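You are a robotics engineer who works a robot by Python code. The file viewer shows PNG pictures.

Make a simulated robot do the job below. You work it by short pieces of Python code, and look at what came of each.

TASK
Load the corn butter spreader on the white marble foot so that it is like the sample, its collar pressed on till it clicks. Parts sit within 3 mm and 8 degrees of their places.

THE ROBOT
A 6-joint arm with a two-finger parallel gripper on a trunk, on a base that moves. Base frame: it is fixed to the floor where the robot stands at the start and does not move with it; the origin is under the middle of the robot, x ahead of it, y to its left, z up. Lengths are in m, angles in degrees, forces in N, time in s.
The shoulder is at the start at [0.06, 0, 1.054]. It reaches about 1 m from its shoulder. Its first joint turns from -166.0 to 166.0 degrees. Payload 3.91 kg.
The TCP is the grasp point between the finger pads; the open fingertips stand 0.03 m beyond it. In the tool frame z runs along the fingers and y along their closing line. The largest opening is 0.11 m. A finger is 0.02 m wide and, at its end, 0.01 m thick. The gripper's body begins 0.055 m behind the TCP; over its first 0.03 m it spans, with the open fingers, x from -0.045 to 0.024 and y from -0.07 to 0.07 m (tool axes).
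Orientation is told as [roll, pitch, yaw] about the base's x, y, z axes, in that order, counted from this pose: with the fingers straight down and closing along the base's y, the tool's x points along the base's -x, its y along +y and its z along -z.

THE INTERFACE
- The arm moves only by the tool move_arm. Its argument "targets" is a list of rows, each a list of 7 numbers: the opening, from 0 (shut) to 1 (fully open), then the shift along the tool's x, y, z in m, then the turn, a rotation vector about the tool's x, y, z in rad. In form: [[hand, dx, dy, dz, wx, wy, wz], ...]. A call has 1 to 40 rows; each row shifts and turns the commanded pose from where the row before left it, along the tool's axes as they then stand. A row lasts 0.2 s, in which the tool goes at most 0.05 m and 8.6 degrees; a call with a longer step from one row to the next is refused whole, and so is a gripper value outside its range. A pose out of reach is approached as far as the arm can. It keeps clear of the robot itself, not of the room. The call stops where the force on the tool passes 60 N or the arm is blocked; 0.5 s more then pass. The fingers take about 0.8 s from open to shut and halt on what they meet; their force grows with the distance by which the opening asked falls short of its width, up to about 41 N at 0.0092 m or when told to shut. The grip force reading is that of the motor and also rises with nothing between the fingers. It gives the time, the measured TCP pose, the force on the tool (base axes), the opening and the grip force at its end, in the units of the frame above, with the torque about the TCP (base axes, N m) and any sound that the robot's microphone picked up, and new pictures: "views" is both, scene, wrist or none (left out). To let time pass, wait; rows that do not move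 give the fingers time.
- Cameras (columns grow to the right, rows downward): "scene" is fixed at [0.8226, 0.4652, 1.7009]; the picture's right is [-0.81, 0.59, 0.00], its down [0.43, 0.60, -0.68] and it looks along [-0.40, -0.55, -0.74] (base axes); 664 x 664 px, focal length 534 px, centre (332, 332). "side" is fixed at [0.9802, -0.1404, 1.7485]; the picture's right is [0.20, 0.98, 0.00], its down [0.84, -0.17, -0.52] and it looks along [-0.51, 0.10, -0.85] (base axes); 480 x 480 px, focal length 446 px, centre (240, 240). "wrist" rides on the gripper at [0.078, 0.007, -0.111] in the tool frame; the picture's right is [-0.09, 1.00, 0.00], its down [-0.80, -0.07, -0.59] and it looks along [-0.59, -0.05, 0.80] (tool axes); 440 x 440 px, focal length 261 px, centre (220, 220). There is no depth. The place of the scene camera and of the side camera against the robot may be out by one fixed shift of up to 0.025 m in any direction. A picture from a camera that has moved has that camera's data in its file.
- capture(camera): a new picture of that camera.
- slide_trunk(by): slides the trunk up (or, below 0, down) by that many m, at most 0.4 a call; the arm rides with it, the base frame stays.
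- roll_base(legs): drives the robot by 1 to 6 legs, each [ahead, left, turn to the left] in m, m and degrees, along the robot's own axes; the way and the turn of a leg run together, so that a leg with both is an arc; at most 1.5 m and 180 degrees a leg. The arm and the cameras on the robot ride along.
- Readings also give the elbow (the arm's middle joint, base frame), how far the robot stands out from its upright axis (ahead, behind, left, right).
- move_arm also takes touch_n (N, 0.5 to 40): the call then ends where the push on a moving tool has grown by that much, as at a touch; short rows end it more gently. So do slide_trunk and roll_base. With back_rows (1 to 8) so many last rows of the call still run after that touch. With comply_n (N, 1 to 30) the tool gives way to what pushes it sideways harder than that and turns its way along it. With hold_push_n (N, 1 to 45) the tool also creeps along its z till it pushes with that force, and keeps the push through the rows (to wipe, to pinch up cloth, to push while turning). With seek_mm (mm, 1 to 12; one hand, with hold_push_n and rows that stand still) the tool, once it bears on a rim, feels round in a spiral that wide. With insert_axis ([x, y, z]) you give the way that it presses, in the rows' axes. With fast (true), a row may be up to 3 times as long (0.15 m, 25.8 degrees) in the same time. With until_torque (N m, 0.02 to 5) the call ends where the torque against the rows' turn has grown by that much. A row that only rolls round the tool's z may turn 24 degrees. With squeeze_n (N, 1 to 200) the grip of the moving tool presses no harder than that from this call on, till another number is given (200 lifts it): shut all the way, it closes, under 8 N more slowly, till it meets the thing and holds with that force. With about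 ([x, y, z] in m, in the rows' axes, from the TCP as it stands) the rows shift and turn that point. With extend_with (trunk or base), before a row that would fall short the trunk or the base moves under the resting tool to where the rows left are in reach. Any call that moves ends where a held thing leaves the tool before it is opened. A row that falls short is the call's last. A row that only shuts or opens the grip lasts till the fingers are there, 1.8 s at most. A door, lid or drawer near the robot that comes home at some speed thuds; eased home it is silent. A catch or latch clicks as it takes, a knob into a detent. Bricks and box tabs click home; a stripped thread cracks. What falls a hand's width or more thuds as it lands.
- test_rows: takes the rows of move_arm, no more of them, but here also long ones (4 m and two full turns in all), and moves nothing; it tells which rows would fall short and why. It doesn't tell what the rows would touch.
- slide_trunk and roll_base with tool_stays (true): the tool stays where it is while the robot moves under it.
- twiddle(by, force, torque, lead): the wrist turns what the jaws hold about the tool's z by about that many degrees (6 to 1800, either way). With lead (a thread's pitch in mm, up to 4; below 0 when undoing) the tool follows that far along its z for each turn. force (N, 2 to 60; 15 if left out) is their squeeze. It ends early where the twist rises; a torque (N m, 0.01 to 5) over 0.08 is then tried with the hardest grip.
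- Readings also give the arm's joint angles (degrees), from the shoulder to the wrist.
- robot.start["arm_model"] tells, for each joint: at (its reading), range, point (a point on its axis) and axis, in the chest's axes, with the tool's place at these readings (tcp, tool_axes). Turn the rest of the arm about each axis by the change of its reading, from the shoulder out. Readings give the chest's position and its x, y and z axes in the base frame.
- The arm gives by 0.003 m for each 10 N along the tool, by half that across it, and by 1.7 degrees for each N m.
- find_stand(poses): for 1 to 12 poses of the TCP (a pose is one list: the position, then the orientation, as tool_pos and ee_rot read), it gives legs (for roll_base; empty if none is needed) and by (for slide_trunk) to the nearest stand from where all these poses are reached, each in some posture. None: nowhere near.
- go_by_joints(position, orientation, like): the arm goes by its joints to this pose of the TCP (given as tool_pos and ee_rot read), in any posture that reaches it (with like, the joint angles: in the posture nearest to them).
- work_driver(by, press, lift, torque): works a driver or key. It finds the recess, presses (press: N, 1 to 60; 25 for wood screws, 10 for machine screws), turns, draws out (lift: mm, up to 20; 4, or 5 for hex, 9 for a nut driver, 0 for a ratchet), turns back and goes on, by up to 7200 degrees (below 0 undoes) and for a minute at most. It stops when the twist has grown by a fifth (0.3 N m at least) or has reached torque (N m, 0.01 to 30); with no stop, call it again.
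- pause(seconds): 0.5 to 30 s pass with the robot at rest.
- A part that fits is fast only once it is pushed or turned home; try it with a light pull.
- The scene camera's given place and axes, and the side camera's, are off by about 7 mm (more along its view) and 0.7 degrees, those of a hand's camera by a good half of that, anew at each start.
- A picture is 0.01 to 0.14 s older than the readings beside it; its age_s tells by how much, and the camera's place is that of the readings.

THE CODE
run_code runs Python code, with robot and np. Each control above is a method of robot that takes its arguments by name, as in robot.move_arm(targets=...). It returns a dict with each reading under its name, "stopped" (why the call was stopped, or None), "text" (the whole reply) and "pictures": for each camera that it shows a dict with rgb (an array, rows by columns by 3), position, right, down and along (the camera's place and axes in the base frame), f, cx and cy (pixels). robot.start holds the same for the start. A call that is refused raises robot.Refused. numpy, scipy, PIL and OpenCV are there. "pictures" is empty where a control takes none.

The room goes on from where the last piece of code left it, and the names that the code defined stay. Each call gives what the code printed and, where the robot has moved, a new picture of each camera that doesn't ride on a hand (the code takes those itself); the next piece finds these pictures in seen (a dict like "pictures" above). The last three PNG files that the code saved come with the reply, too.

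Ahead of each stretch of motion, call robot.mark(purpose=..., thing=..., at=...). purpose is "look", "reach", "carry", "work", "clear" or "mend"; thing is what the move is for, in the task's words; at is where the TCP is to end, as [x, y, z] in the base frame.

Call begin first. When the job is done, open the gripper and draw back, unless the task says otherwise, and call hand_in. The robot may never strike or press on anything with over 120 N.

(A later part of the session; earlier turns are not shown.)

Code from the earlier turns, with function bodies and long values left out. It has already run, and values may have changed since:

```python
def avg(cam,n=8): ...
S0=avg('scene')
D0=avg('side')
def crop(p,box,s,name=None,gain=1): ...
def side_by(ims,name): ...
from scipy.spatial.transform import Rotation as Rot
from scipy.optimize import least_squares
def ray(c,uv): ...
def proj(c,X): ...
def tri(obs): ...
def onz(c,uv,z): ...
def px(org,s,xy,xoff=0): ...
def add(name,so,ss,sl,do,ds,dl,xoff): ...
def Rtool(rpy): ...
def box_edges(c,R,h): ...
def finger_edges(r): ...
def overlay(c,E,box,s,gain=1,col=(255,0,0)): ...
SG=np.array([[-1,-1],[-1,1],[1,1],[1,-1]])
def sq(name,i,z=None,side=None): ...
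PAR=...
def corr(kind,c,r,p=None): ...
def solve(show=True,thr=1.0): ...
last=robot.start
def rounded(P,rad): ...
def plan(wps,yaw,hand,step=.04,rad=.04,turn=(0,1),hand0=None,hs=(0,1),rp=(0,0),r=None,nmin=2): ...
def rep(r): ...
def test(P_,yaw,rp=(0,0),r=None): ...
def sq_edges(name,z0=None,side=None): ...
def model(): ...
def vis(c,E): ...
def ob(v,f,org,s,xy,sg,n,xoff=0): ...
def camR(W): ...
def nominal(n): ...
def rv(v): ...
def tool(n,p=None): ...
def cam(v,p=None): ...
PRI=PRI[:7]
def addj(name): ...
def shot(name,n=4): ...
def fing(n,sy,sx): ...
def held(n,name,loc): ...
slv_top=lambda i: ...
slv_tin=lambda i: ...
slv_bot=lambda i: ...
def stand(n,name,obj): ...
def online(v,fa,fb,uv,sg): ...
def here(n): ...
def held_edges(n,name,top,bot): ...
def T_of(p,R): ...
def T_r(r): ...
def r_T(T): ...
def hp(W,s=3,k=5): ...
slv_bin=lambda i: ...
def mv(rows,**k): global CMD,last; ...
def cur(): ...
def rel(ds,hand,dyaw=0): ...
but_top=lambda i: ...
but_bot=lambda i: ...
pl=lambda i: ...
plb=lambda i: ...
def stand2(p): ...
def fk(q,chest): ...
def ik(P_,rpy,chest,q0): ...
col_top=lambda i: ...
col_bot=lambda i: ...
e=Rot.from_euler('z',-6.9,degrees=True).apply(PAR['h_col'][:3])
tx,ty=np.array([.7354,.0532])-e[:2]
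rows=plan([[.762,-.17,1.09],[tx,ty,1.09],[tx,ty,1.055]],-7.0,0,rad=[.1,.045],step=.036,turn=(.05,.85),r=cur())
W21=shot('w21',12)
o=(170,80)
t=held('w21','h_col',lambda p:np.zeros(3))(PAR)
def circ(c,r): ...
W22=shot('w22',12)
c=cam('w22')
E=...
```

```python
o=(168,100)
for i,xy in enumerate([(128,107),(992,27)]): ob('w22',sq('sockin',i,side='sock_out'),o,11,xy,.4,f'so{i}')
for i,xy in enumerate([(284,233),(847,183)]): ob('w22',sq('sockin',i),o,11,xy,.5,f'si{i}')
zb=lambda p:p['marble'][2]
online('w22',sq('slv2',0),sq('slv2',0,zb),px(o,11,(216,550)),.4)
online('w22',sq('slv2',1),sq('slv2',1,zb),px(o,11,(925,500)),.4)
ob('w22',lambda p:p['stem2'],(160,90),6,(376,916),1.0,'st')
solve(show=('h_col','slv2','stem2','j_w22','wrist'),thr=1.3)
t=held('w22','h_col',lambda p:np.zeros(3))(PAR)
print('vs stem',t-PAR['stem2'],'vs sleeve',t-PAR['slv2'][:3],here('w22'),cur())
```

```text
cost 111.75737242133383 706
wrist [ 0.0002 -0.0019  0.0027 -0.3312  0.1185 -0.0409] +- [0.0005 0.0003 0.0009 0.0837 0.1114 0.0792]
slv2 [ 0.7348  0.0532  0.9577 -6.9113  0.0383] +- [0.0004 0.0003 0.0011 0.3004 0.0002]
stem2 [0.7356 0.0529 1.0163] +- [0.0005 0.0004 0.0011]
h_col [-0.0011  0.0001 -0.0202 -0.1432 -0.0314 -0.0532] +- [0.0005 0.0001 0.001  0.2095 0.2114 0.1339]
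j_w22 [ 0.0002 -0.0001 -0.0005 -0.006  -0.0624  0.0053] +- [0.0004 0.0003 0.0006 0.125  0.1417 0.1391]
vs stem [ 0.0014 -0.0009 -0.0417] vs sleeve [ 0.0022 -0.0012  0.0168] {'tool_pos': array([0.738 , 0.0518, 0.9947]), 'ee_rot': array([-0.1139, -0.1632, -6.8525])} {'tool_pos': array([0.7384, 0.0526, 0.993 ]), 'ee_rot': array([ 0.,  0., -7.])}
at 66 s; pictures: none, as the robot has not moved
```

```python
mv(rel([(-.0012,.0008,-.0003),(-.0006,.0004,-.0007),(0,0,-.001)]+[(0,0,-.0015)]*7,0),touch_n=4)
W23=shot('w23',12)
c=cam('w23');E=vis(c,sq_edges('slv2',PAR['marble'][2])+sq_edges('sockin',side=PAR['sock_out'][0])+held_edges('w23','h_col',col_top,col_bot)+circ(PAR['stem2'],.005))
overlay(c,E,(160,90,280,275),6).save('a.png')
crop(W23,(168,100,275,190),11,'b.png')
t=held('w23','h_col',lambda p:np.zeros(3))(PAR);print('vs sleeve',t-PAR['slv2'][:3])
```

```text
{'stopped': None, 'clock': 68.6, 'tool_pos': [0.7349, 0.0532, 0.9847], 'ee_rot': [-0.1, -0.2, -6.8], 'ft_force': [0.7, 0.6, 2.3], 'moment': [-0.01, -0.01, 0.03], 'gripper_width': 0.0448, 'finger_force': 32.0}
  > joints allow a turn about the tool's z of: [150.0, -190.0]
  cmd {'tool_pos': array([0.7366, 0.0538, 0.9805]), 'ee_rot': array([ 0.,  0., -7.])} read-cmd [-0.0017 -0.0006  0.0042] [-0.1 -0.2  0.2]
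vs sleeve [-0.0009 -0.0002  0.0062]
at 69 s; pictures: scene, side, a.png, b.png
```

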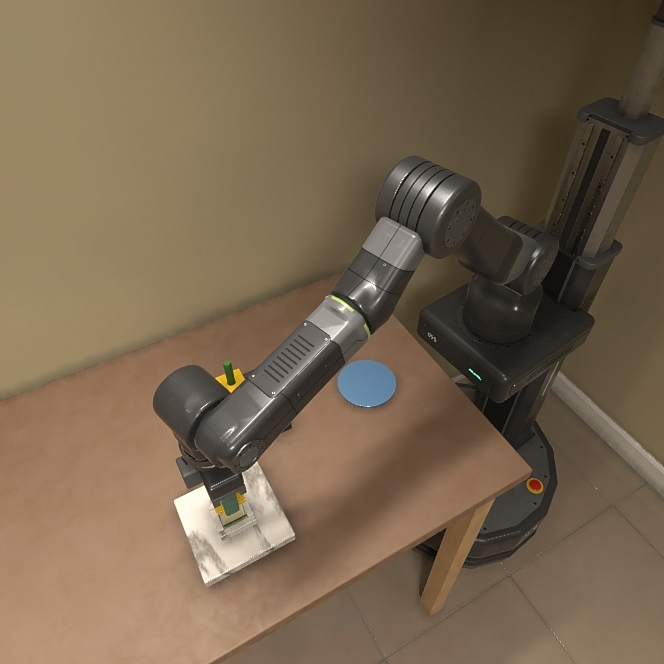

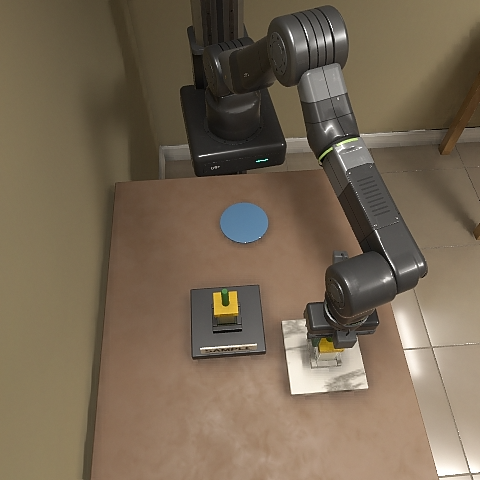

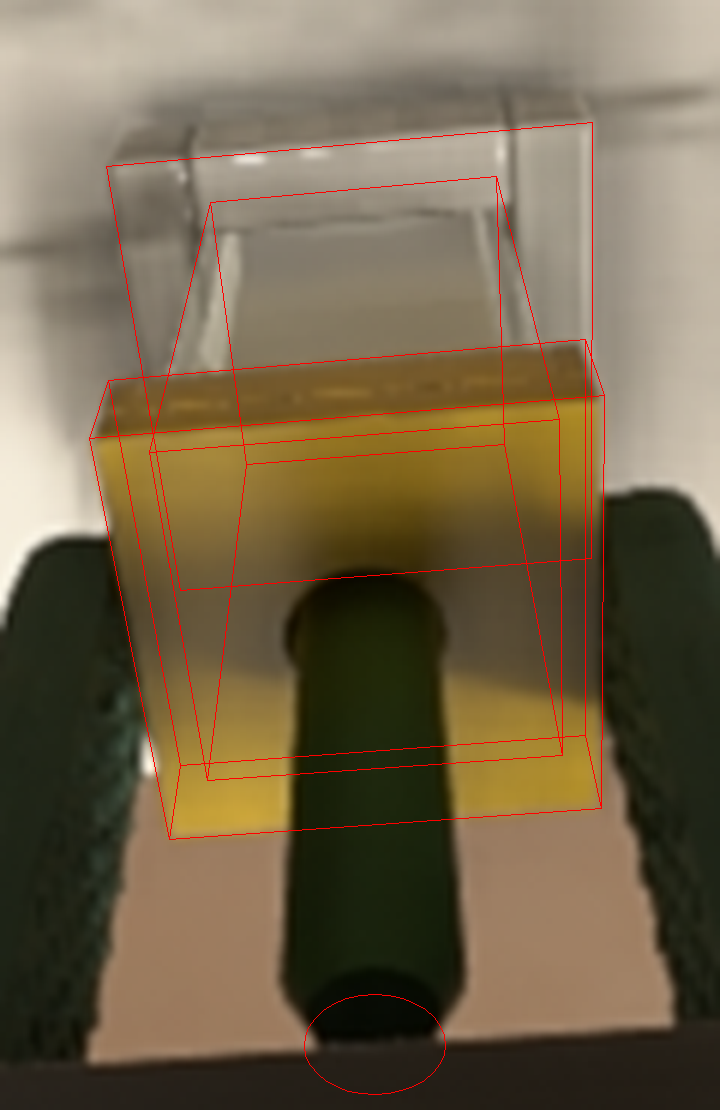

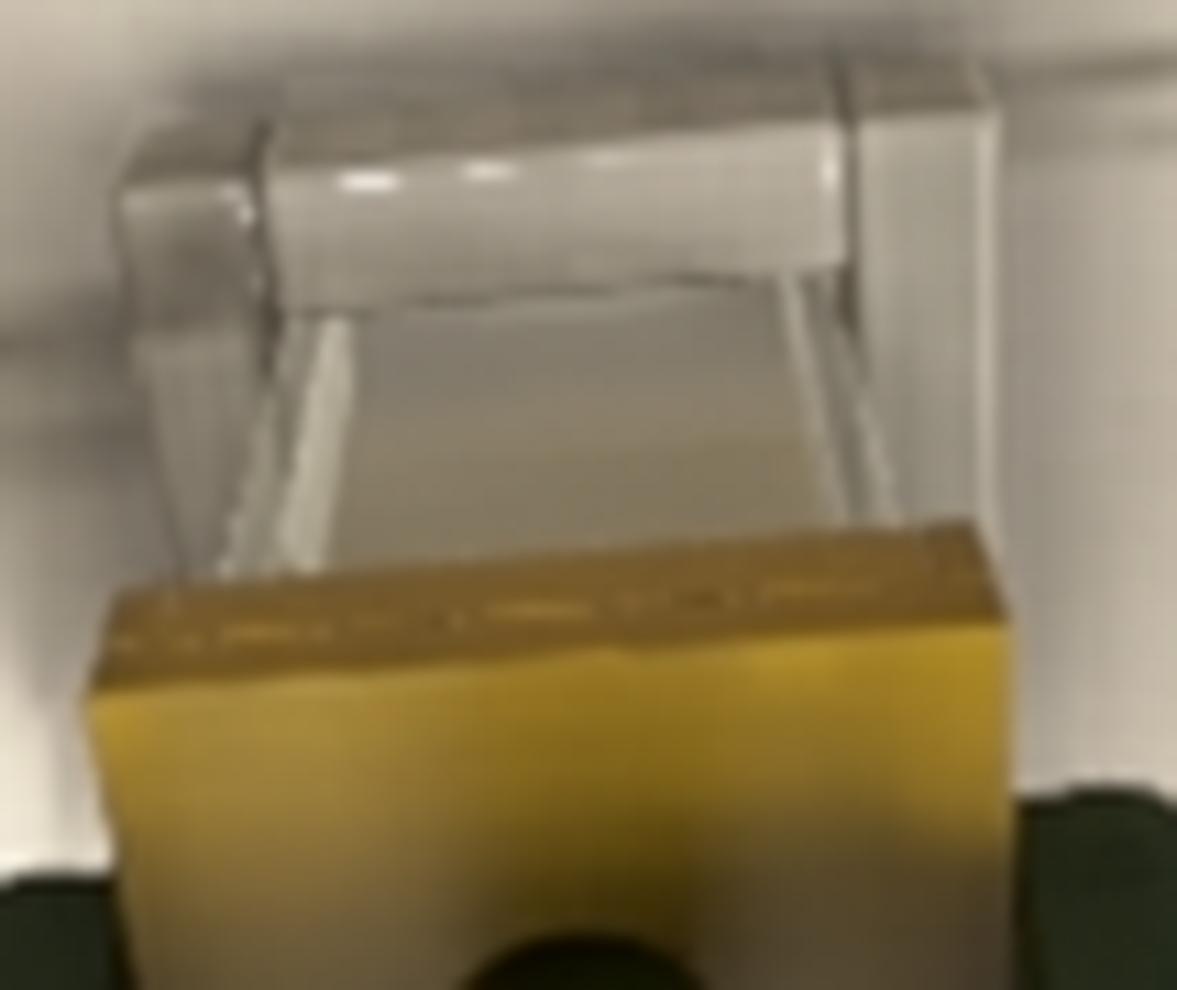

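```python
robot.mark(purpose='work',thing='yellow collar, pressed on till it clicks',at=[.7355,.0532,.982])
mv(rel([(0,0,-.001)]*9,0),touch_n=23)
print(last['text'])
W24=shot('w24',8)
c=cam('w24');E=vis(c,sq_edges('sockin',side=PAR['sock_out'][0])+held_edges('w24','h_col',col_top,col_bot))
overlay(c,E,(160,90,280,275),6).save('a.png')
t=held('w24','h_col',lambda p:np.zeros(3))(PAR);print('vs sleeve',t-PAR['slv2'][:3])
```

```text
{'stopped': None, 'clock': 70.7, 'tool_pos': [0.736, 0.0531, 0.983], 'ee_rot': [0.0, -0.2, -6.8], 'ft_force': [-0.5, -0.1, 21.3], 'moment': [0.02, 0.18, 0.01], 'gripper_width': 0.0448, 'finger_force': 31.7}
  > joints allow a turn about the tool's z of: [150.0, -190.0]
  > heard: snap
  cmd {'tool_pos': array([0.7366, 0.0538, 0.9715]), 'ee_rot': array([ 0.,  0., -7.])} read-cmd [-0.0006 -0.0007  0.0115] [ 0.  -0.2  0.2]
clock: 70.7
tool_pos: [0.736, 0.0531, 0.983]
ee_rot: [0.0, -0.2, -6.8]
ft_force: [-0.5, -0.1, 21.3]
moment: [0.02, 0.18, 0.01]
gripper_width: 0.0448
finger_force: 31.7
joint angles: [-10.0, 57.8, 0.0, 46.4, 0.0, 75.7, 16.9]
elbow: [0.3912, 0.0585, 1.3271]
joints allow a turn about the tool's z of: [150.0, -190.0]
trunk travel left (down, up): [-0.469, 0.071]
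robot x, y, heading: [0.0036, 0.0018, -0.2]
stands out: [0.782, 0.28, 0.28, 0.28]
chest position: [-0.0006, -0.0008, 1.0526]
chest axes: [[1.0, -0.0001, -0.0001], [0.0001, 1.0, -0.0002], [0.0001, 0.0002, 1.0]]
heard: snap
vs sleeve [-0.0004  0.0004  0.0053]
at 71 s; pictures: scene, side, a.png
```

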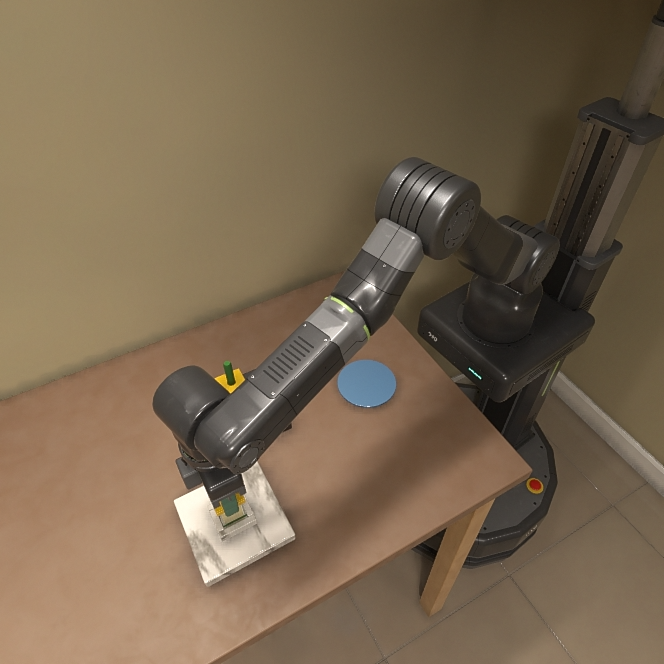

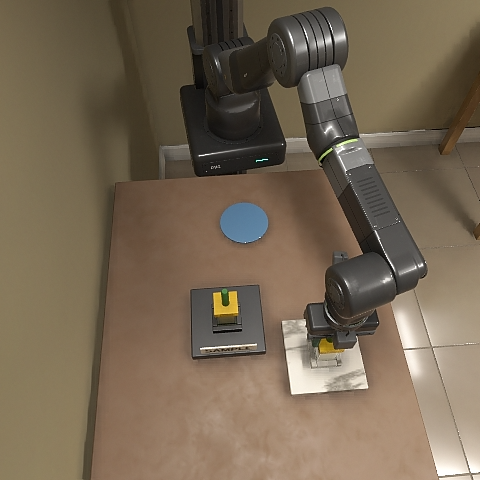

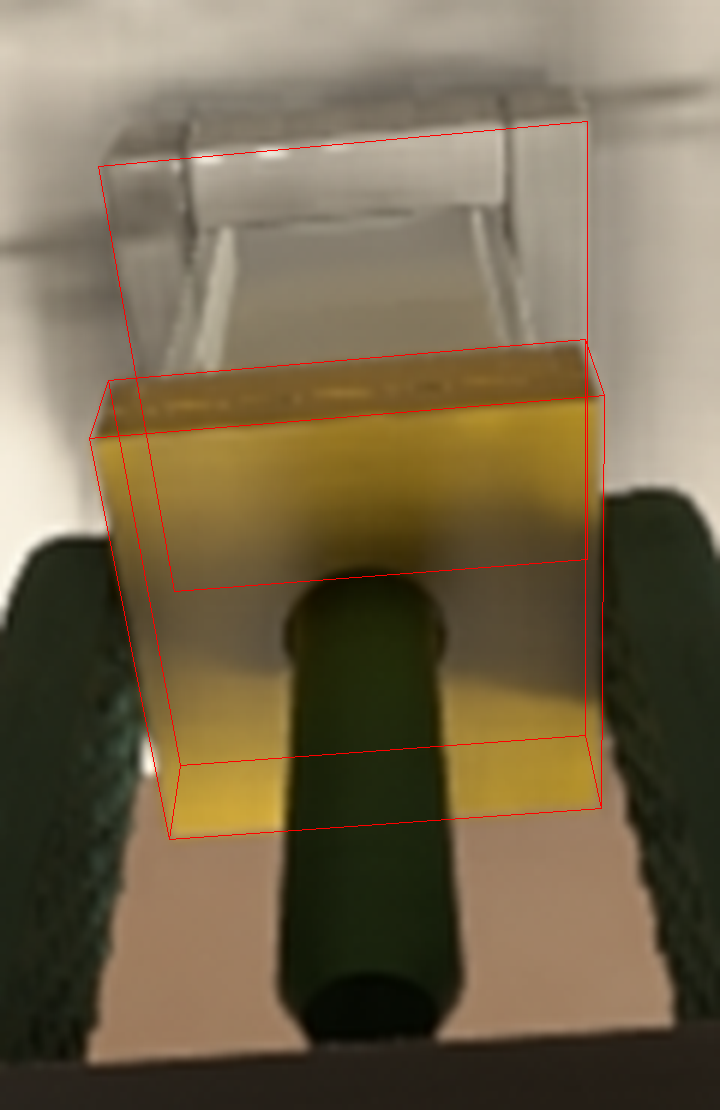

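```python
robot.mark(purpose='work',thing='yellow collar, light pull to check the fit',at=[.7355,.0532,.986])
mv(rel([(0,0,.002),(0,0,.003),(0,0,.003)],0))
W25=shot('w25',10);S25=avg('scene',10)
mv(rel([(0,0,.001)]*4,0),touch_n=4)
W26=shot('w26',10);S26=avg('scene',10)
side_by([crop(hp(W25),(170,100,270,180),7),crop(hp(W26),(170,100,270,180),7)],'a.png')
side_by([crop(S25,(205,490,260,545),13),crop(S26,(205,490,260,545),13)],'b.png')
```

```text
{'stopped': None, 'clock': 71.5, 'tool_pos': [0.7362, 0.0532, 0.9831], 'ee_rot': [0.0, -0.1, -6.8], 'ft_force': [-0.9, 0.9, 4.8], 'moment': [0.02, -0.02, 0.03], 'gripper_width': 0.0448, 'finger_force': 32.2}
  > joints allow a turn about the tool's z of: [150.0, -190.0]
  cmd {'tool_pos': array([0.7366, 0.0538, 0.9795]), 'ee_rot': array([ 0.,  0., -7.])} read-cmd [-0.0004 -0.0006  0.0036] [ 0.  -0.1  0.2]
{'stopped': None, 'clock': 72.8, 'tool_pos': [0.7359, 0.0536, 0.9859], 'ee_rot': [-0.1, -0.2, -6.8], 'ft_force': [0.4, -0.7, -1.7], 'moment': [-0.03, -0.11, -0.02], 'gripper_width': 0.0448, 'finger_force': 31.9}
  > joints allow a turn about the tool's z of: [150.0, -190.0]
  cmd {'tool_pos': array([0.7366, 0.0538, 0.9835]), 'ee_rot': array([ 0.,  0., -7.])} read-cmd [-0.0007 -0.0002  0.0024] [-0.1 -0.2  0.2]
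at 73 s; pictures: scene, side, a.png, b.png
```

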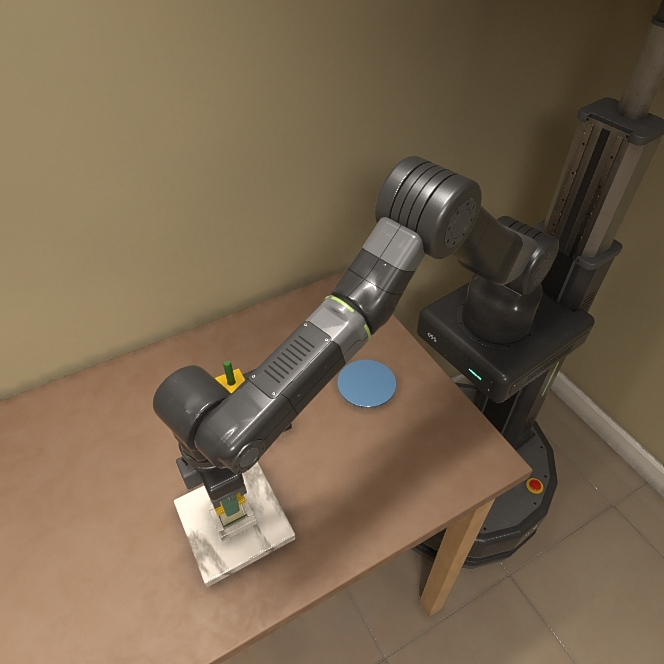

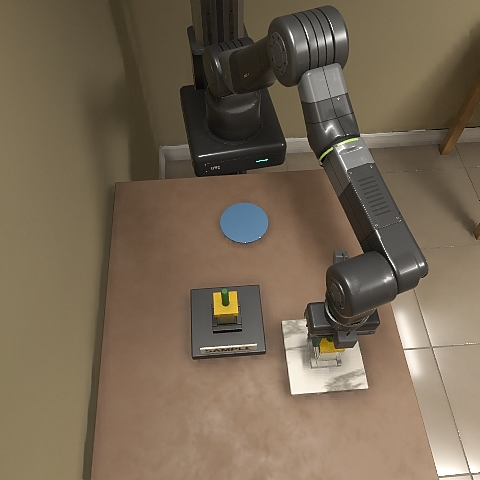

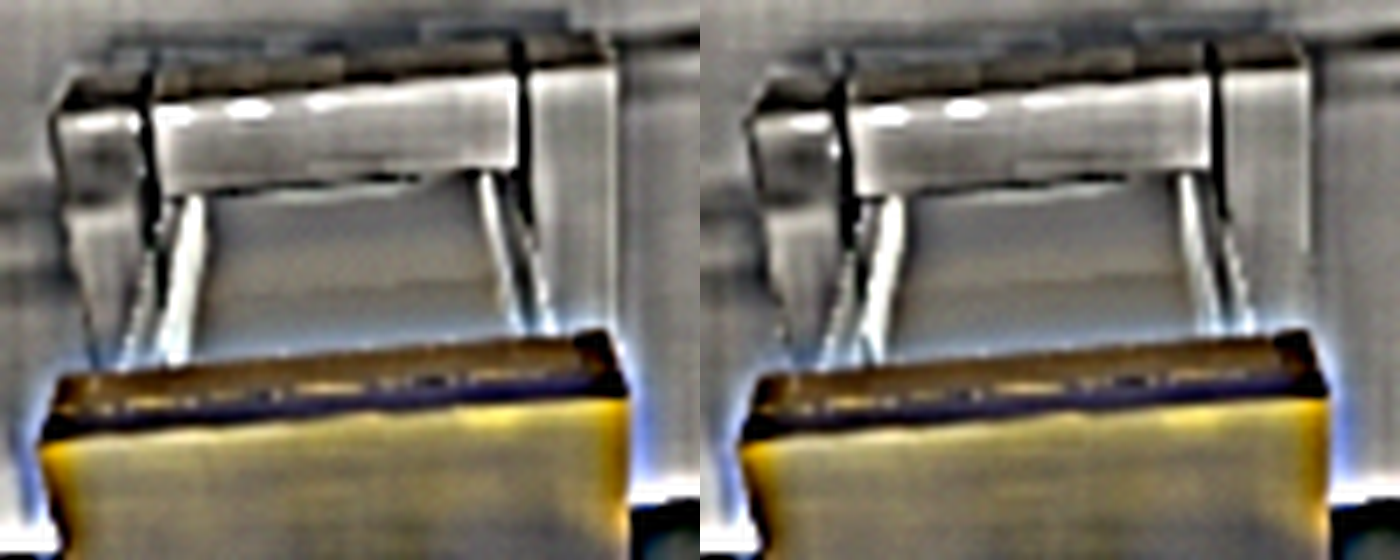

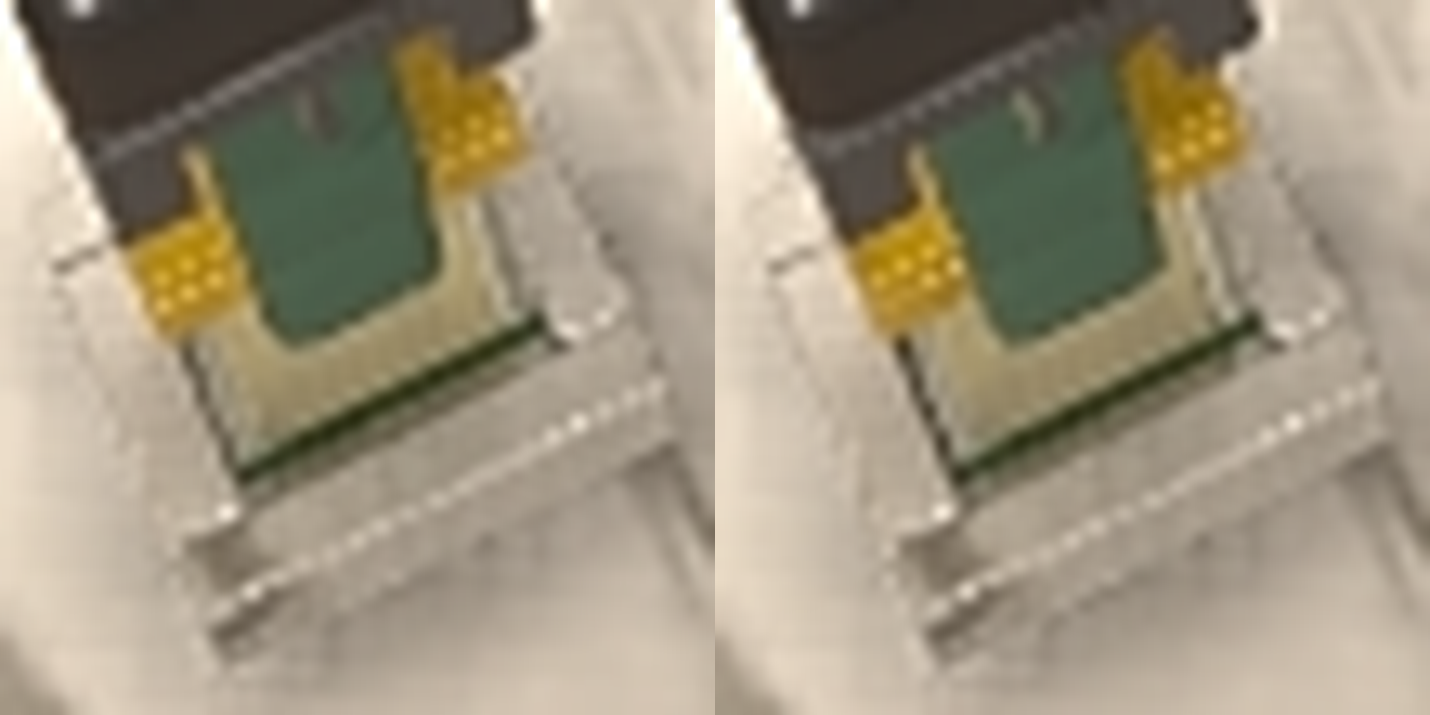

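```python
from scipy import ndimage as ni
def shift(A,B,box,dirs=None):
    a=ni.gaussian_filter(A['rgb'].astype(float),(.7,.7,0));b=ni.gaussian_filter(B['rgb'].astype(float),(.7,.7,0))
    yy,xx=np.mgrid[box[1]:box[3],box[0]:box[2]]
    def res(x):
        d=x[:2] if dirs is None else x[0]*np.array(dirs)
        return np.concatenate([(ni.map_coordinates(b[...,k],[yy+d[1],xx+d[0]],order=3)*x[2]+x[3]-a[yy,xx,k]).ravel() for k in range(3)])
    return least_squares(res,[0.01,0.01,1,0],diff_step=None).x[:2]
n=np.array([.45,.89])
print('scene collar L',shift(S25,S26,(213,509,223,517)),shift(S25,S26,(213,509,223,517),n))
print('scene finger',shift(S25,S26,(225,508,241,518),n))
print('scene strip',shift(S25,S26,(230,518,240,523),n))
print('scene socket',shift(S25,S26,(218,528,240,543)))
print('wrist socket',shift(W25,W26,(172,102,265,122)))
print('wrist sleeve L',shift(W25,W26,(190,132,202,148),(1,0)),'R',shift(W25,W26,(238,130,248,144),(1,0)))
print('wrist collar',shift(W25,W26,(172,152,265,172)))
print('wrist stem',shift(W25,W26,(200,245,242,262)))
side_by([crop(W25,(160,100,280,275),6,gain=1.3),crop(W26,(160,100,280,275),6,gain=1.3)],'a.png')
```

```text
scene collar L [ 0.2924 -0.2918] [ -0.0767 -22.6221]
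scene finger [  0.0925 -11.5961]
scene strip [ -0.0192 -11.9911]
scene socket [-0.0054 -0.0003]
wrist socket [-0.5303  0.2683]
wrist sleeve L [-0.242  -4.5708] R [-0.081  -6.7477]
wrist collar [ 0.1375 -0.0356]
wrist stem [-0.5213 -1.6076]
at 73 s; pictures: a.png
```

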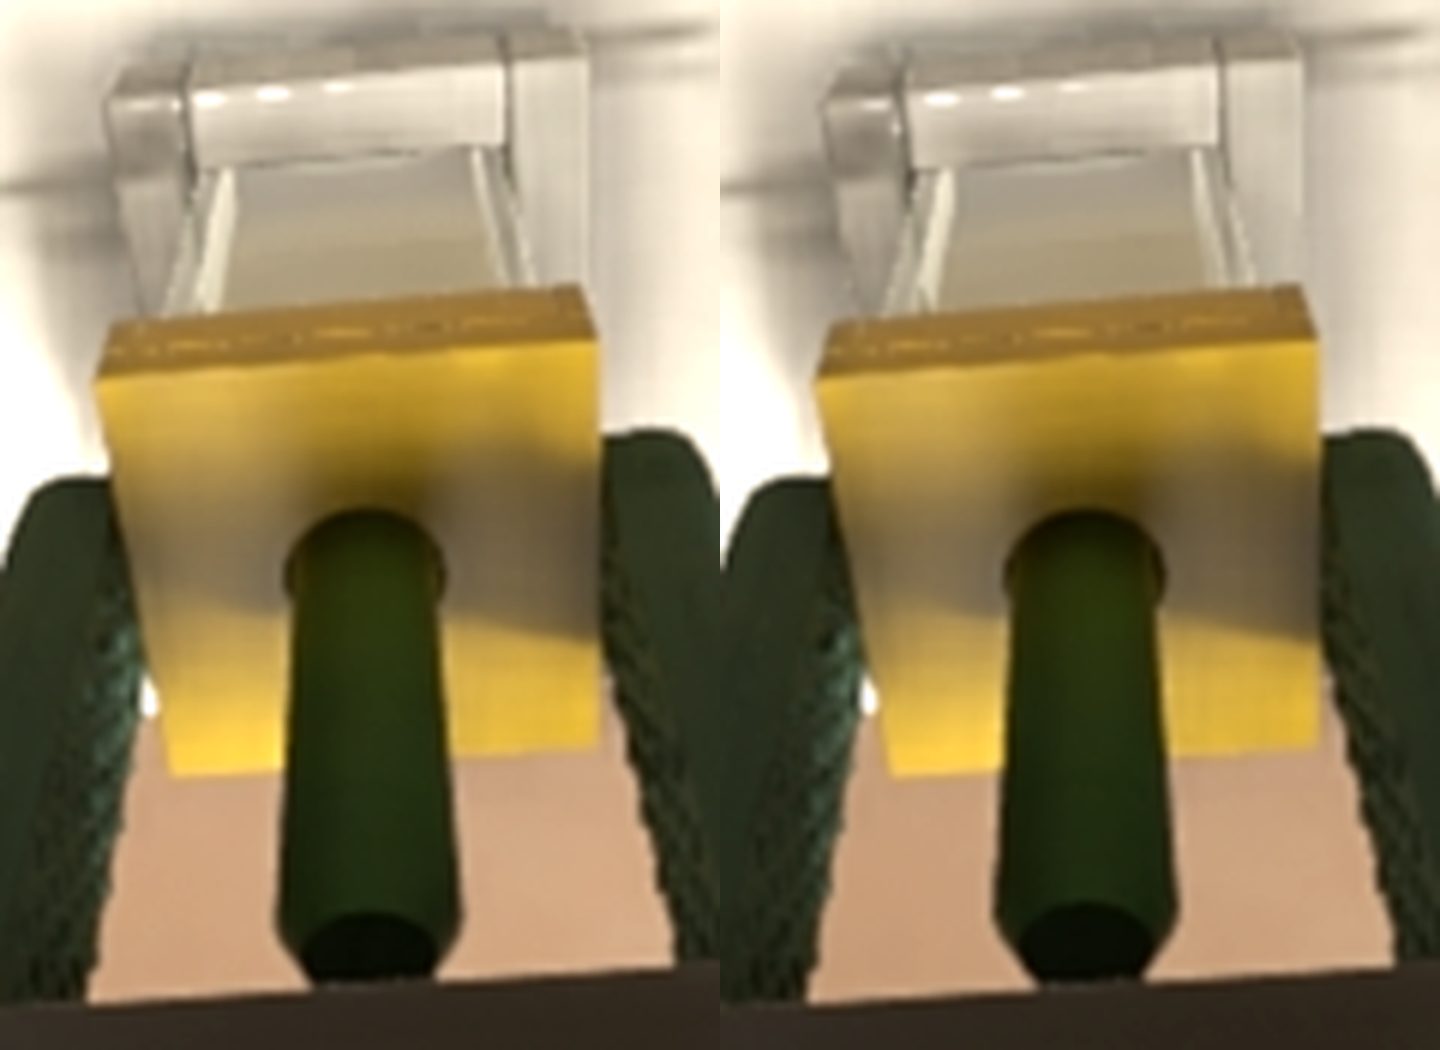

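```python
mv(rel([(0,0,.001)]*3+[(0,0,0)]*2,0),touch_n=3)
W27=shot('w27',10);S27=avg('scene',10)
print('scene collar L',shift(S25,S27,(213,509,223,517)),shift(S25,S27,(213,509,223,517),n)[0])
print('scene finger',shift(S25,S27,(225,508,241,518),n)[0])
print('scene strip',shift(S25,S27,(230,518,240,523),n)[0])
print('scene socket',shift(S25,S27,(218,528,240,543)))
print('wrist socket',shift(W25,W27,(172,102,265,122)))
print('wrist collar',shift(W25,W27,(172,152,265,172)))
print('wrist stem',shift(W25,W27,(200,245,242,262)))
side_by([crop(W25,(160,100,280,275),5,gain=1.2),crop(W27,(160,100,280,275),5,gain=1.2)],'a.png')
side_by([crop(S25,(205,490,260,545),13),crop(S27,(205,490,260,545),13)],'b.png')
```

```text
{'stopped': None, 'clock': 74.0, 'tool_pos': [0.7366, 0.0545, 0.9884], 'ee_rot': [-0.1, 0.0, -6.8], 'ft_force': [0.6, -0.2, -0.8], 'moment': [0.0, -0.03, 0.0], 'gripper_width': 0.0448, 'finger_force': 32.4}
  > mean force: [-0.06, -0.23, -0.83]
  > joints allow a turn about the tool's z of: [150.0, -190.0]
  cmd {'tool_pos': array([0.7366, 0.0538, 0.9865]), 'ee_rot': array([ 0.,  0., -7.])} read-cmd [-0.      0.0007  0.0019] [-0.1  0.   0.2]
scene collar L [-0.3576 -0.7478] -0.8257888961349199
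scene finger -0.8625238288064208
scene strip -0.9003142780103164
scene socket [-0.015   0.0006]
wrist socket [-0.677  -1.5446]
wrist collar [ 0.2127 -0.0447]
wrist stem [-0.966 -8.665]
at 74 s; pictures: scene, side, a.png, b.png
```

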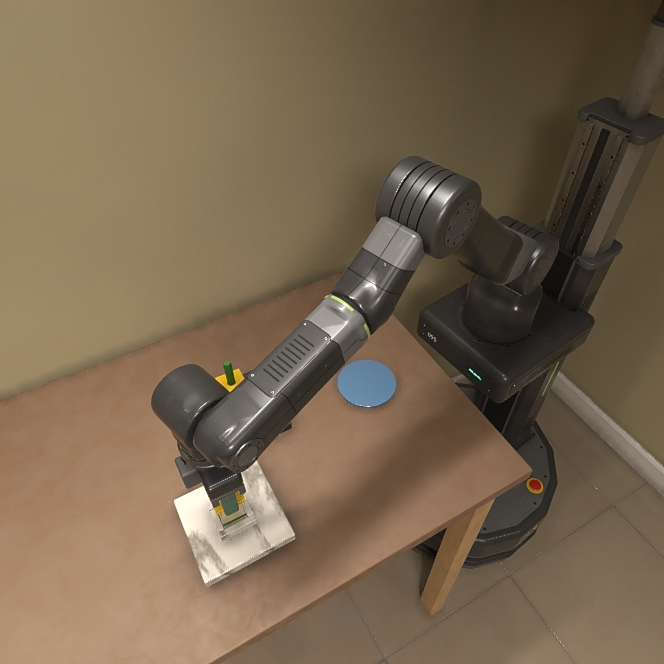

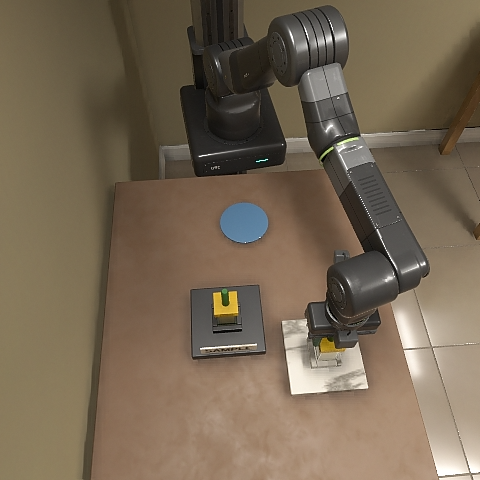

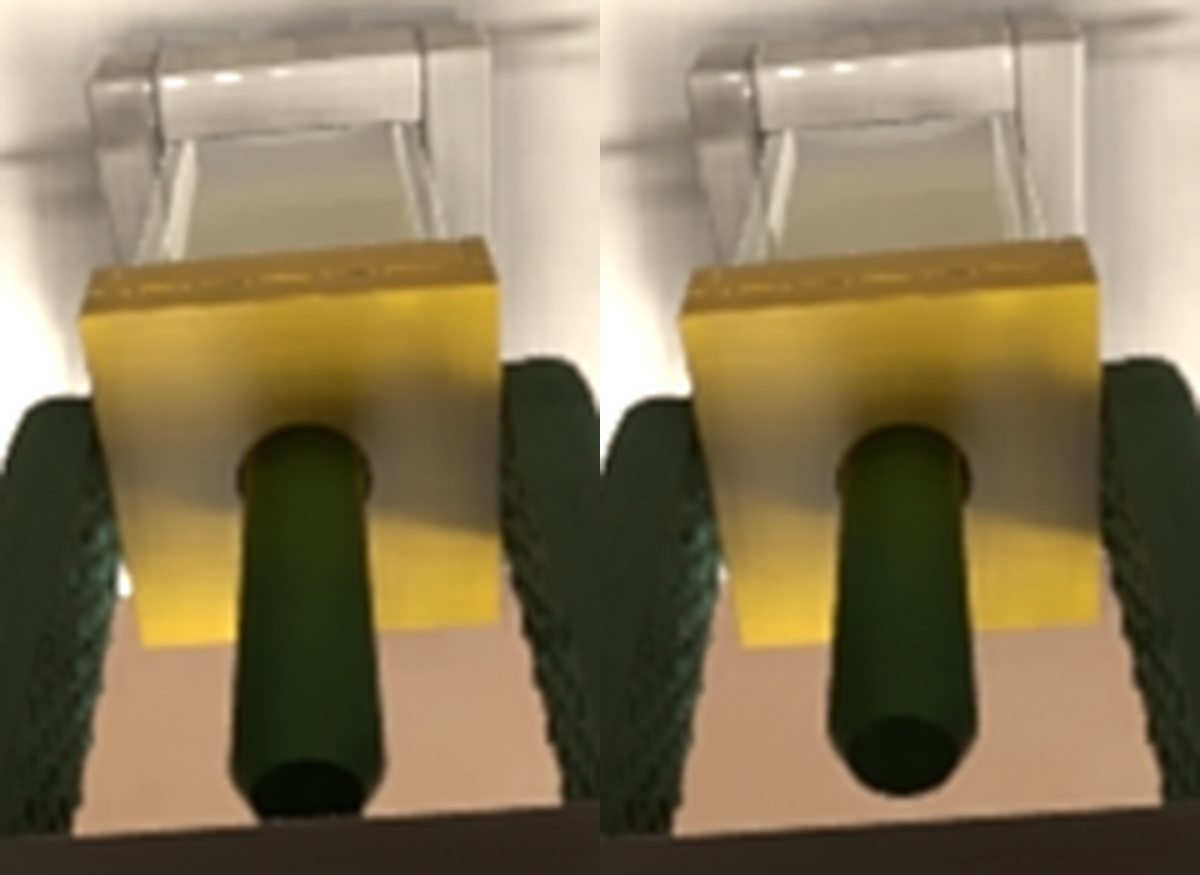

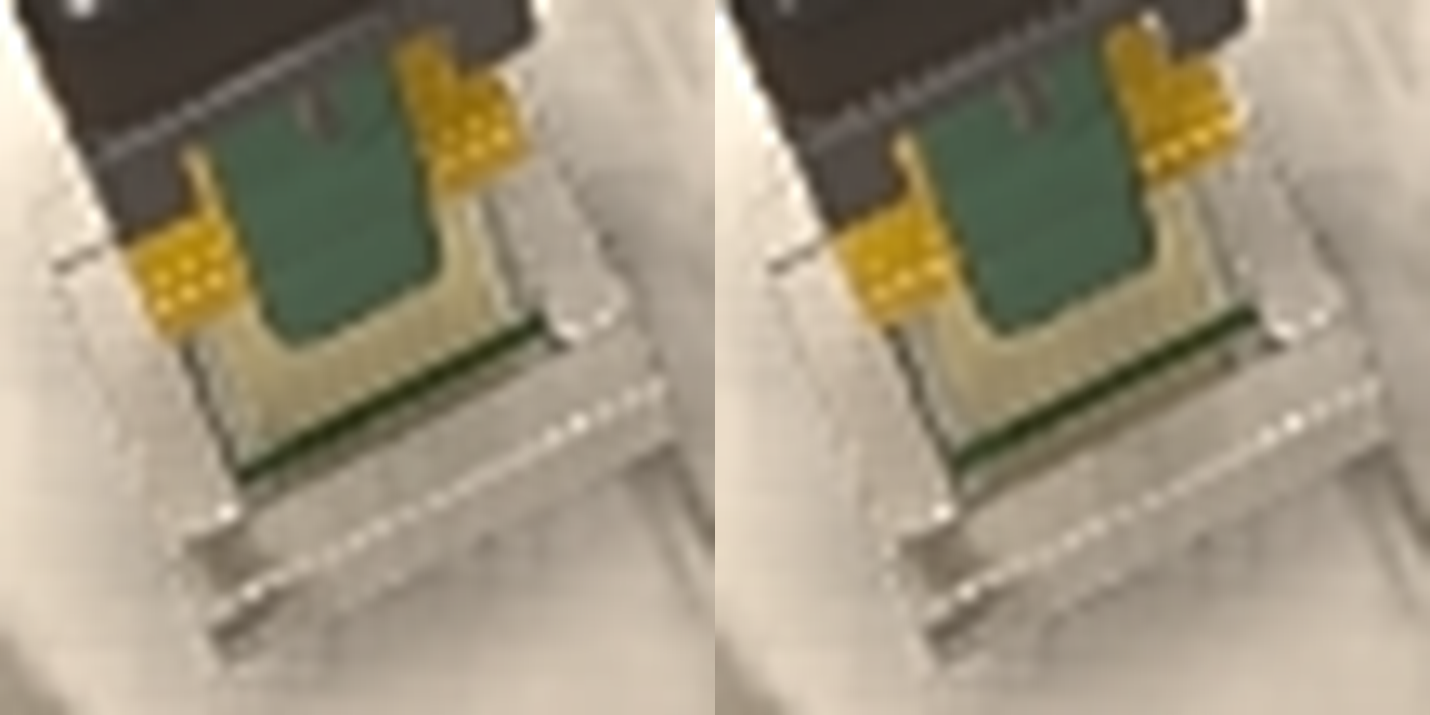

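```python
robot.mark(purpose='work',thing='corn butter spreader, seated in the white marble foot',at=[.7355,.0532,.983])
mv(rel([(0,0,-.002),(0,0,-.002),(0,0,-.0015),(0,0,-.001),(0,0,-.001)],0),touch_n=8)
W28=shot('w28',6);S28=avg('scene',10)
print('scene collar L',shift(S25,S28,(213,509,223,517)))
print('scene strip',shift(S25,S28,(230,518,240,523),n)[0])
print('wrist stem',shift(W25,W28,(200,245,242,262)))
```

```text
{'stopped': None, 'clock': 75.2, 'tool_pos': [0.737, 0.0535, 0.9838], 'ee_rot': [0.0, 0.0, -6.7], 'ft_force': [0.5, 2.6, 6.8], 'moment': [0.1, 0.01, -0.04], 'gripper_width': 0.0448, 'finger_force': 31.9}
  > joints allow a turn about the tool's z of: [150.0, -190.0]
  cmd {'tool_pos': array([0.7366, 0.0538, 0.979 ]), 'ee_rot': array([ 0.,  0., -7.])} read-cmd [ 0.0004 -0.0003  0.0048] [0.  0.  0.3]
scene collar L [-0.2831  0.1135]
scene strip 0.08629025752994907
wrist stem [ 1.1261 -0.5913]
at 75 s; pictures: scene, side
```

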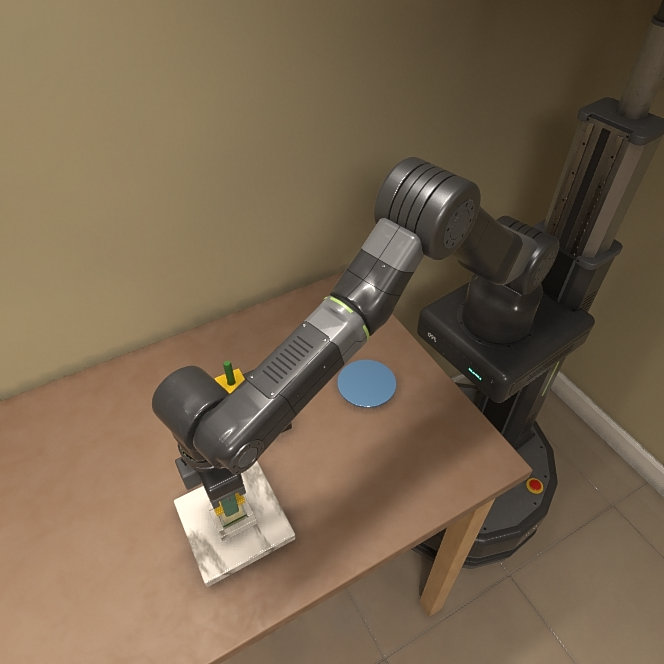

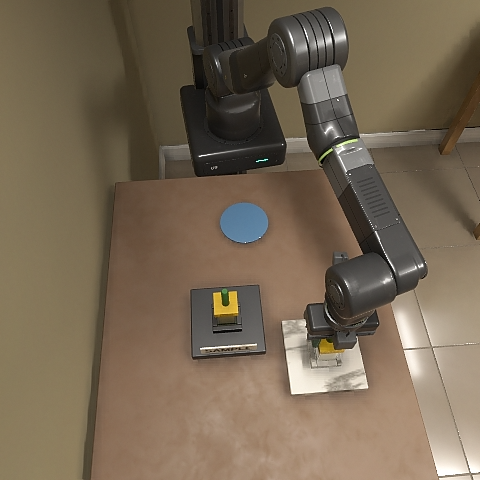

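```python
p=cur()['tool_pos']
robot.mark(purpose='clear',thing='corn butter spreader',at=[.54,.10,1.13])
mv([[.66,0,0,0,0,0,0]])
mv(plan([[p[0],p[1],1.12],[.54,.10,1.13]],-7,1,hand0=.66,rad=.06,r=cur()))
SF=avg('scene',10);DF=avg('side',10)
side_by([crop(SF,(195,460,270,546),10),crop(DF,(295,308,370,384),10)],'a.png')
side_by([crop(SF,(165,345,305,595),4),crop(DF,(180,270,380,400),4)],'b.png')
print('marble',shift(S0,SF,(190,560,230,592)),shift(D0,DF,(350,370,375,395)),'sample',shift(S0,SF,(212,358,256,404)),shift(D0,DF,(208,285,244,322)),'plate',shift(S0,SF,(340,394,396,412)))
```

```text
{'stopped': None, 'clock': 76.5, 'tool_pos': [0.737, 0.0533, 0.984], 'ee_rot': [0.1, 0.2, -6.7], 'ft_force': [-0.6, 1.0, 0.1], 'moment': [0.02, 0.02, 0.01], 'gripper_width': 0.0731, 'finger_force': 0.0}
  > mean force: [0.09, 0.36, 0.28]
  > joints allow a turn about the tool's z of: [150.0, -190.0]
  cmd {'tool_pos': array([0.7366, 0.0538, 0.979 ]), 'ee_rot': array([ 0.,  0., -7.])} read-cmd [ 0.0004 -0.0005  0.005 ] [0.1 0.2 0.3]
{'stopped': None, 'clock': 79.0, 'tool_pos': [0.5385, 0.1007, 1.1314], 'ee_rot': [-0.1, -0.3, -6.7], 'ft_force': [-0.2, 0.6, -0.3], 'moment': [0.01, 0.0, -0.04], 'gripper_width': 0.1092, 'finger_force': 0.0}
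  > joints allow a turn about the tool's z of: [140.0, -190.0]
  cmd {'tool_pos': array([0.54, 0.1 , 1.13]), 'ee_rot': array([ 0.,  0., -7.])} read-cmd [-0.0015  0.0007  0.0014] [-0.1 -0.3  0.3]
marble [ 0.0035 -0.0031] [-0.0033  0.001 ] sample [ 0.0061 -0.0096] [ 0.0003 -0.0031] plate [-8.2582 -2.5831]
at 79 s; pictures: scene, side, a.png, b.png
```

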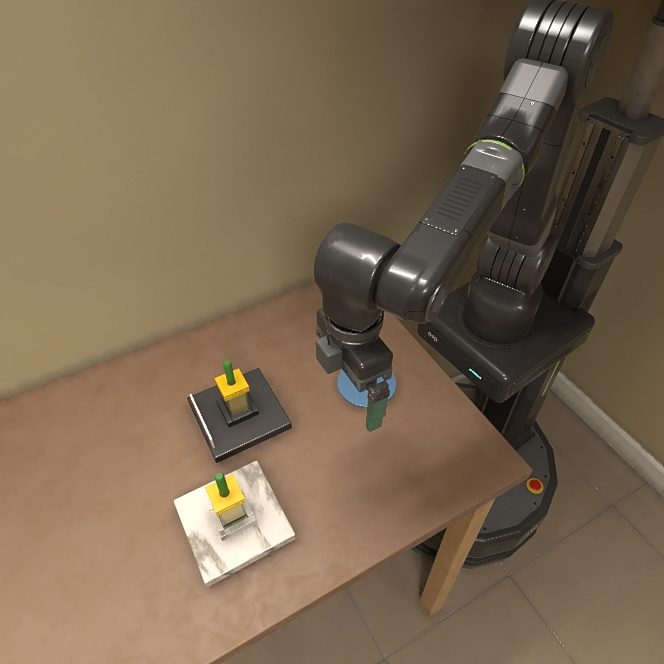

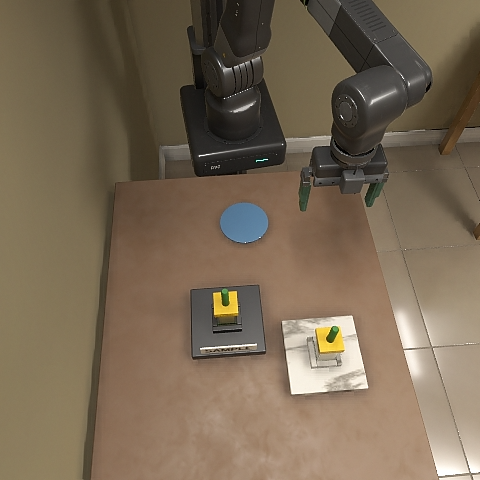

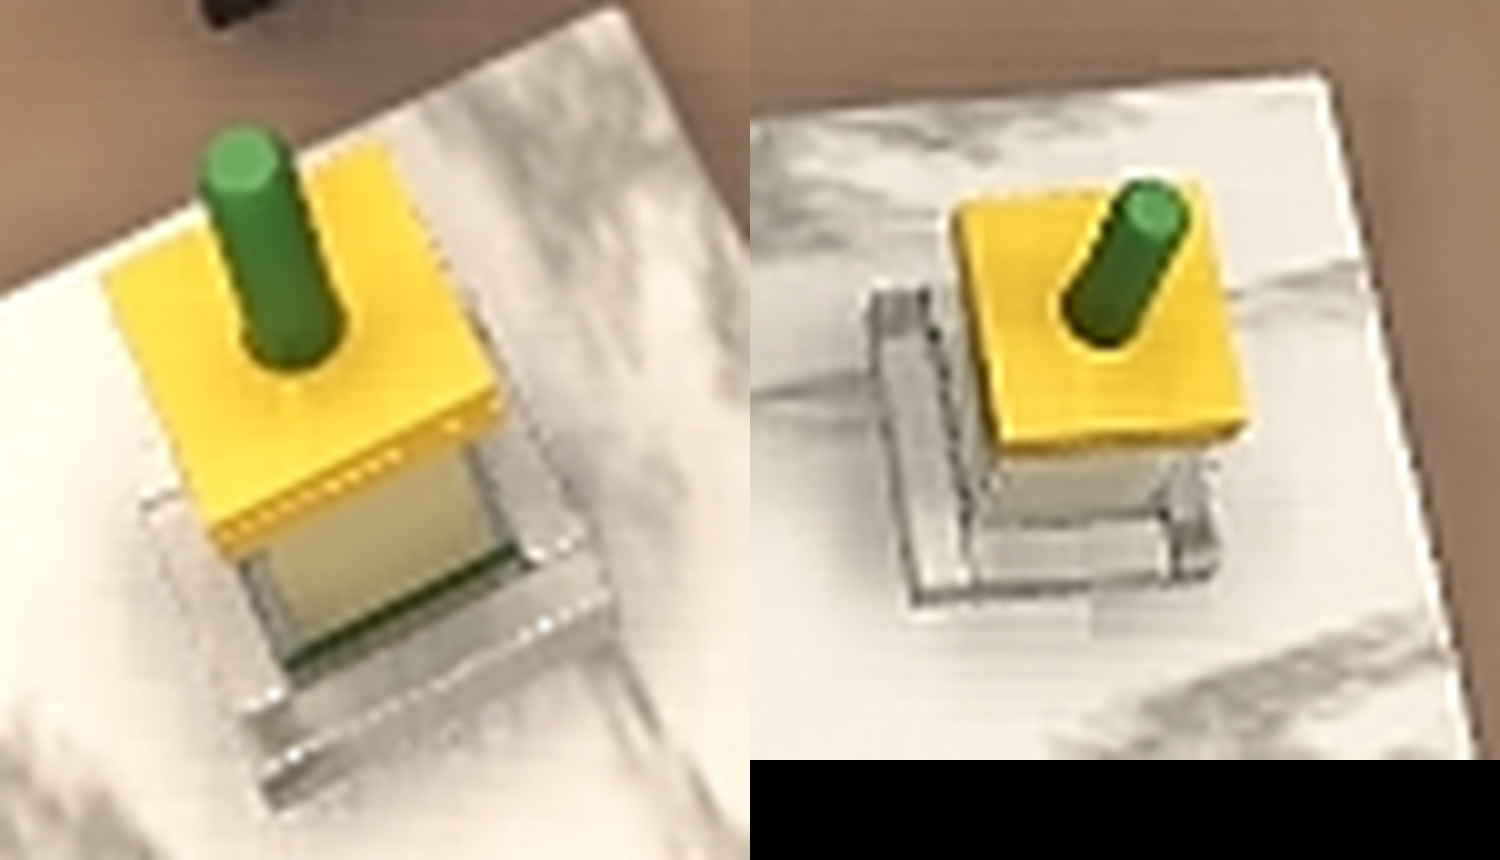

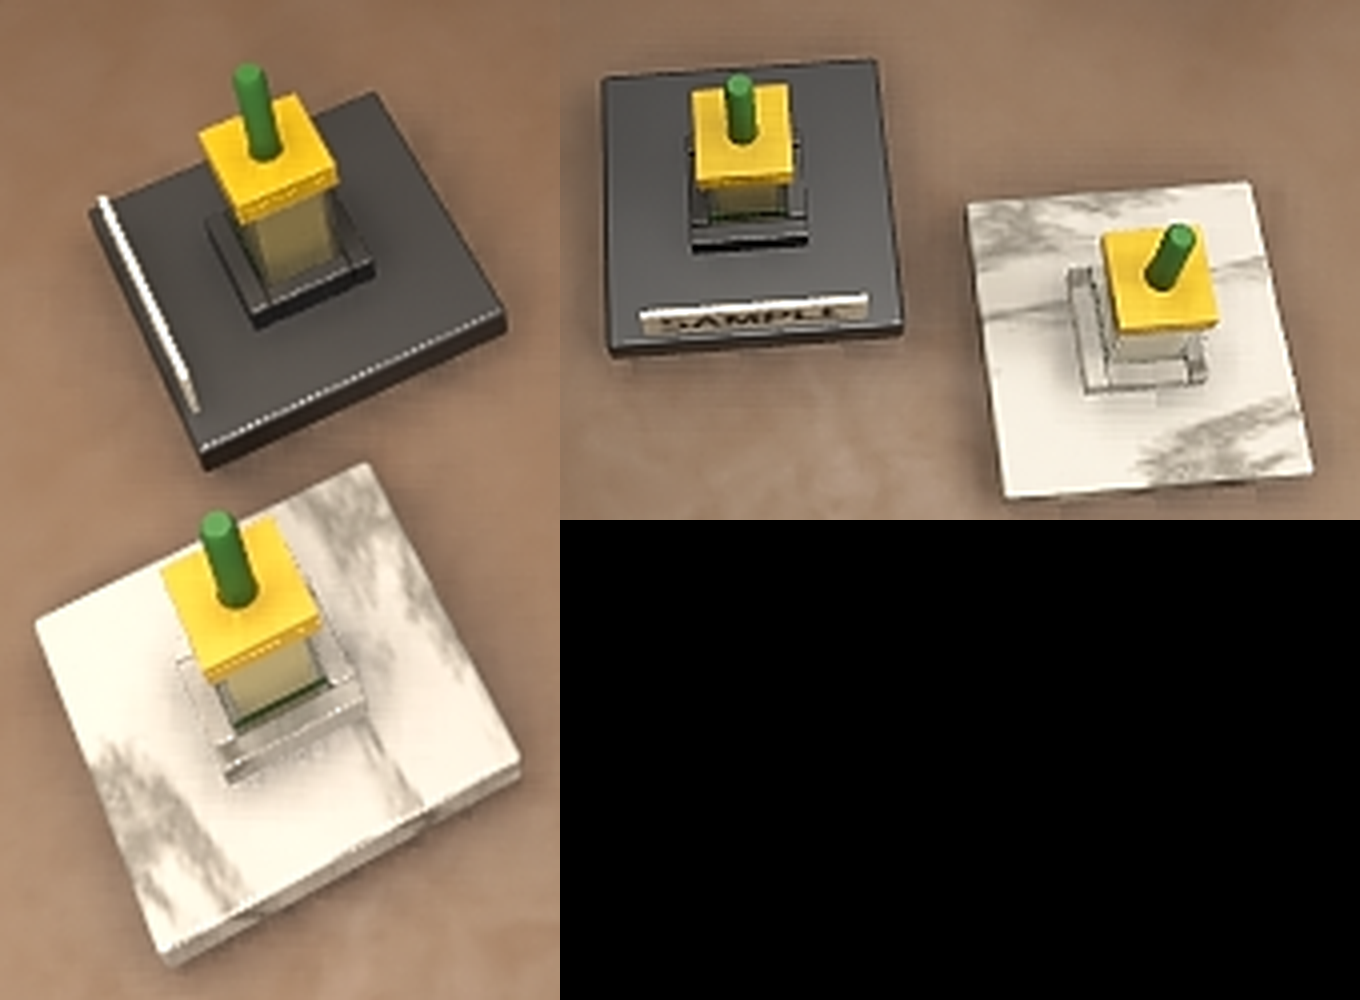

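```python
Sc,Dc=cam('scene'),cam('side')
C=np.array([tri([(Sc,px((195,460),10,a)),(Dc,px((295,308),10,b,750))])[0] for a,b in zip([(382,137),(498,379),(213,526),(99,275)],[(957,201),(1203,182),(1249,422),(1001,441)])])
print(C);ex=(C[3]-C[0]+C[2]-C[1]);ey=(C[1]-C[0]+C[2]-C[3])
print('collar vs foot',C.mean(0)-PAR['marble'][:3],'yaw',np.degrees((np.arctan2(ex[1],ex[0])+np.arctan2(-ey[0],ey[1]))/2-PAR['marble'][3]),'sample',PAR['scollar'][:3]-PAR['sfoot'][:3])
print('stem vs foot',tri([(Sc,px((195,460),10,(242,160))),(Dc,px((295,308),10,(1152,206),750))])[0]-PAR['marble'][:3],'sample',PAR['spushz']-PAR['sfoot'][2])
print('plate',shift(D0,DF,(218,231,272,247)))
```

```text
[[0.7101 0.0328 0.9634]
 [0.7159 0.0781 0.965 ]
 [0.7604 0.0725 0.9633]
 [0.7554 0.0276 0.9636]]
collar vs foot [ 0.0001 -0.0007  0.085 ] yaw 0.07323652985213819 sample [-0.     -0.      0.0852]
stem vs foot [-0.0002 -0.0007  0.1372] sample [0.1379]
plate [-0.0008  0.0028]
at 79 s; pictures: none, as the robot has not moved
```

Request:
hand_in()

```text
Handed in.
```

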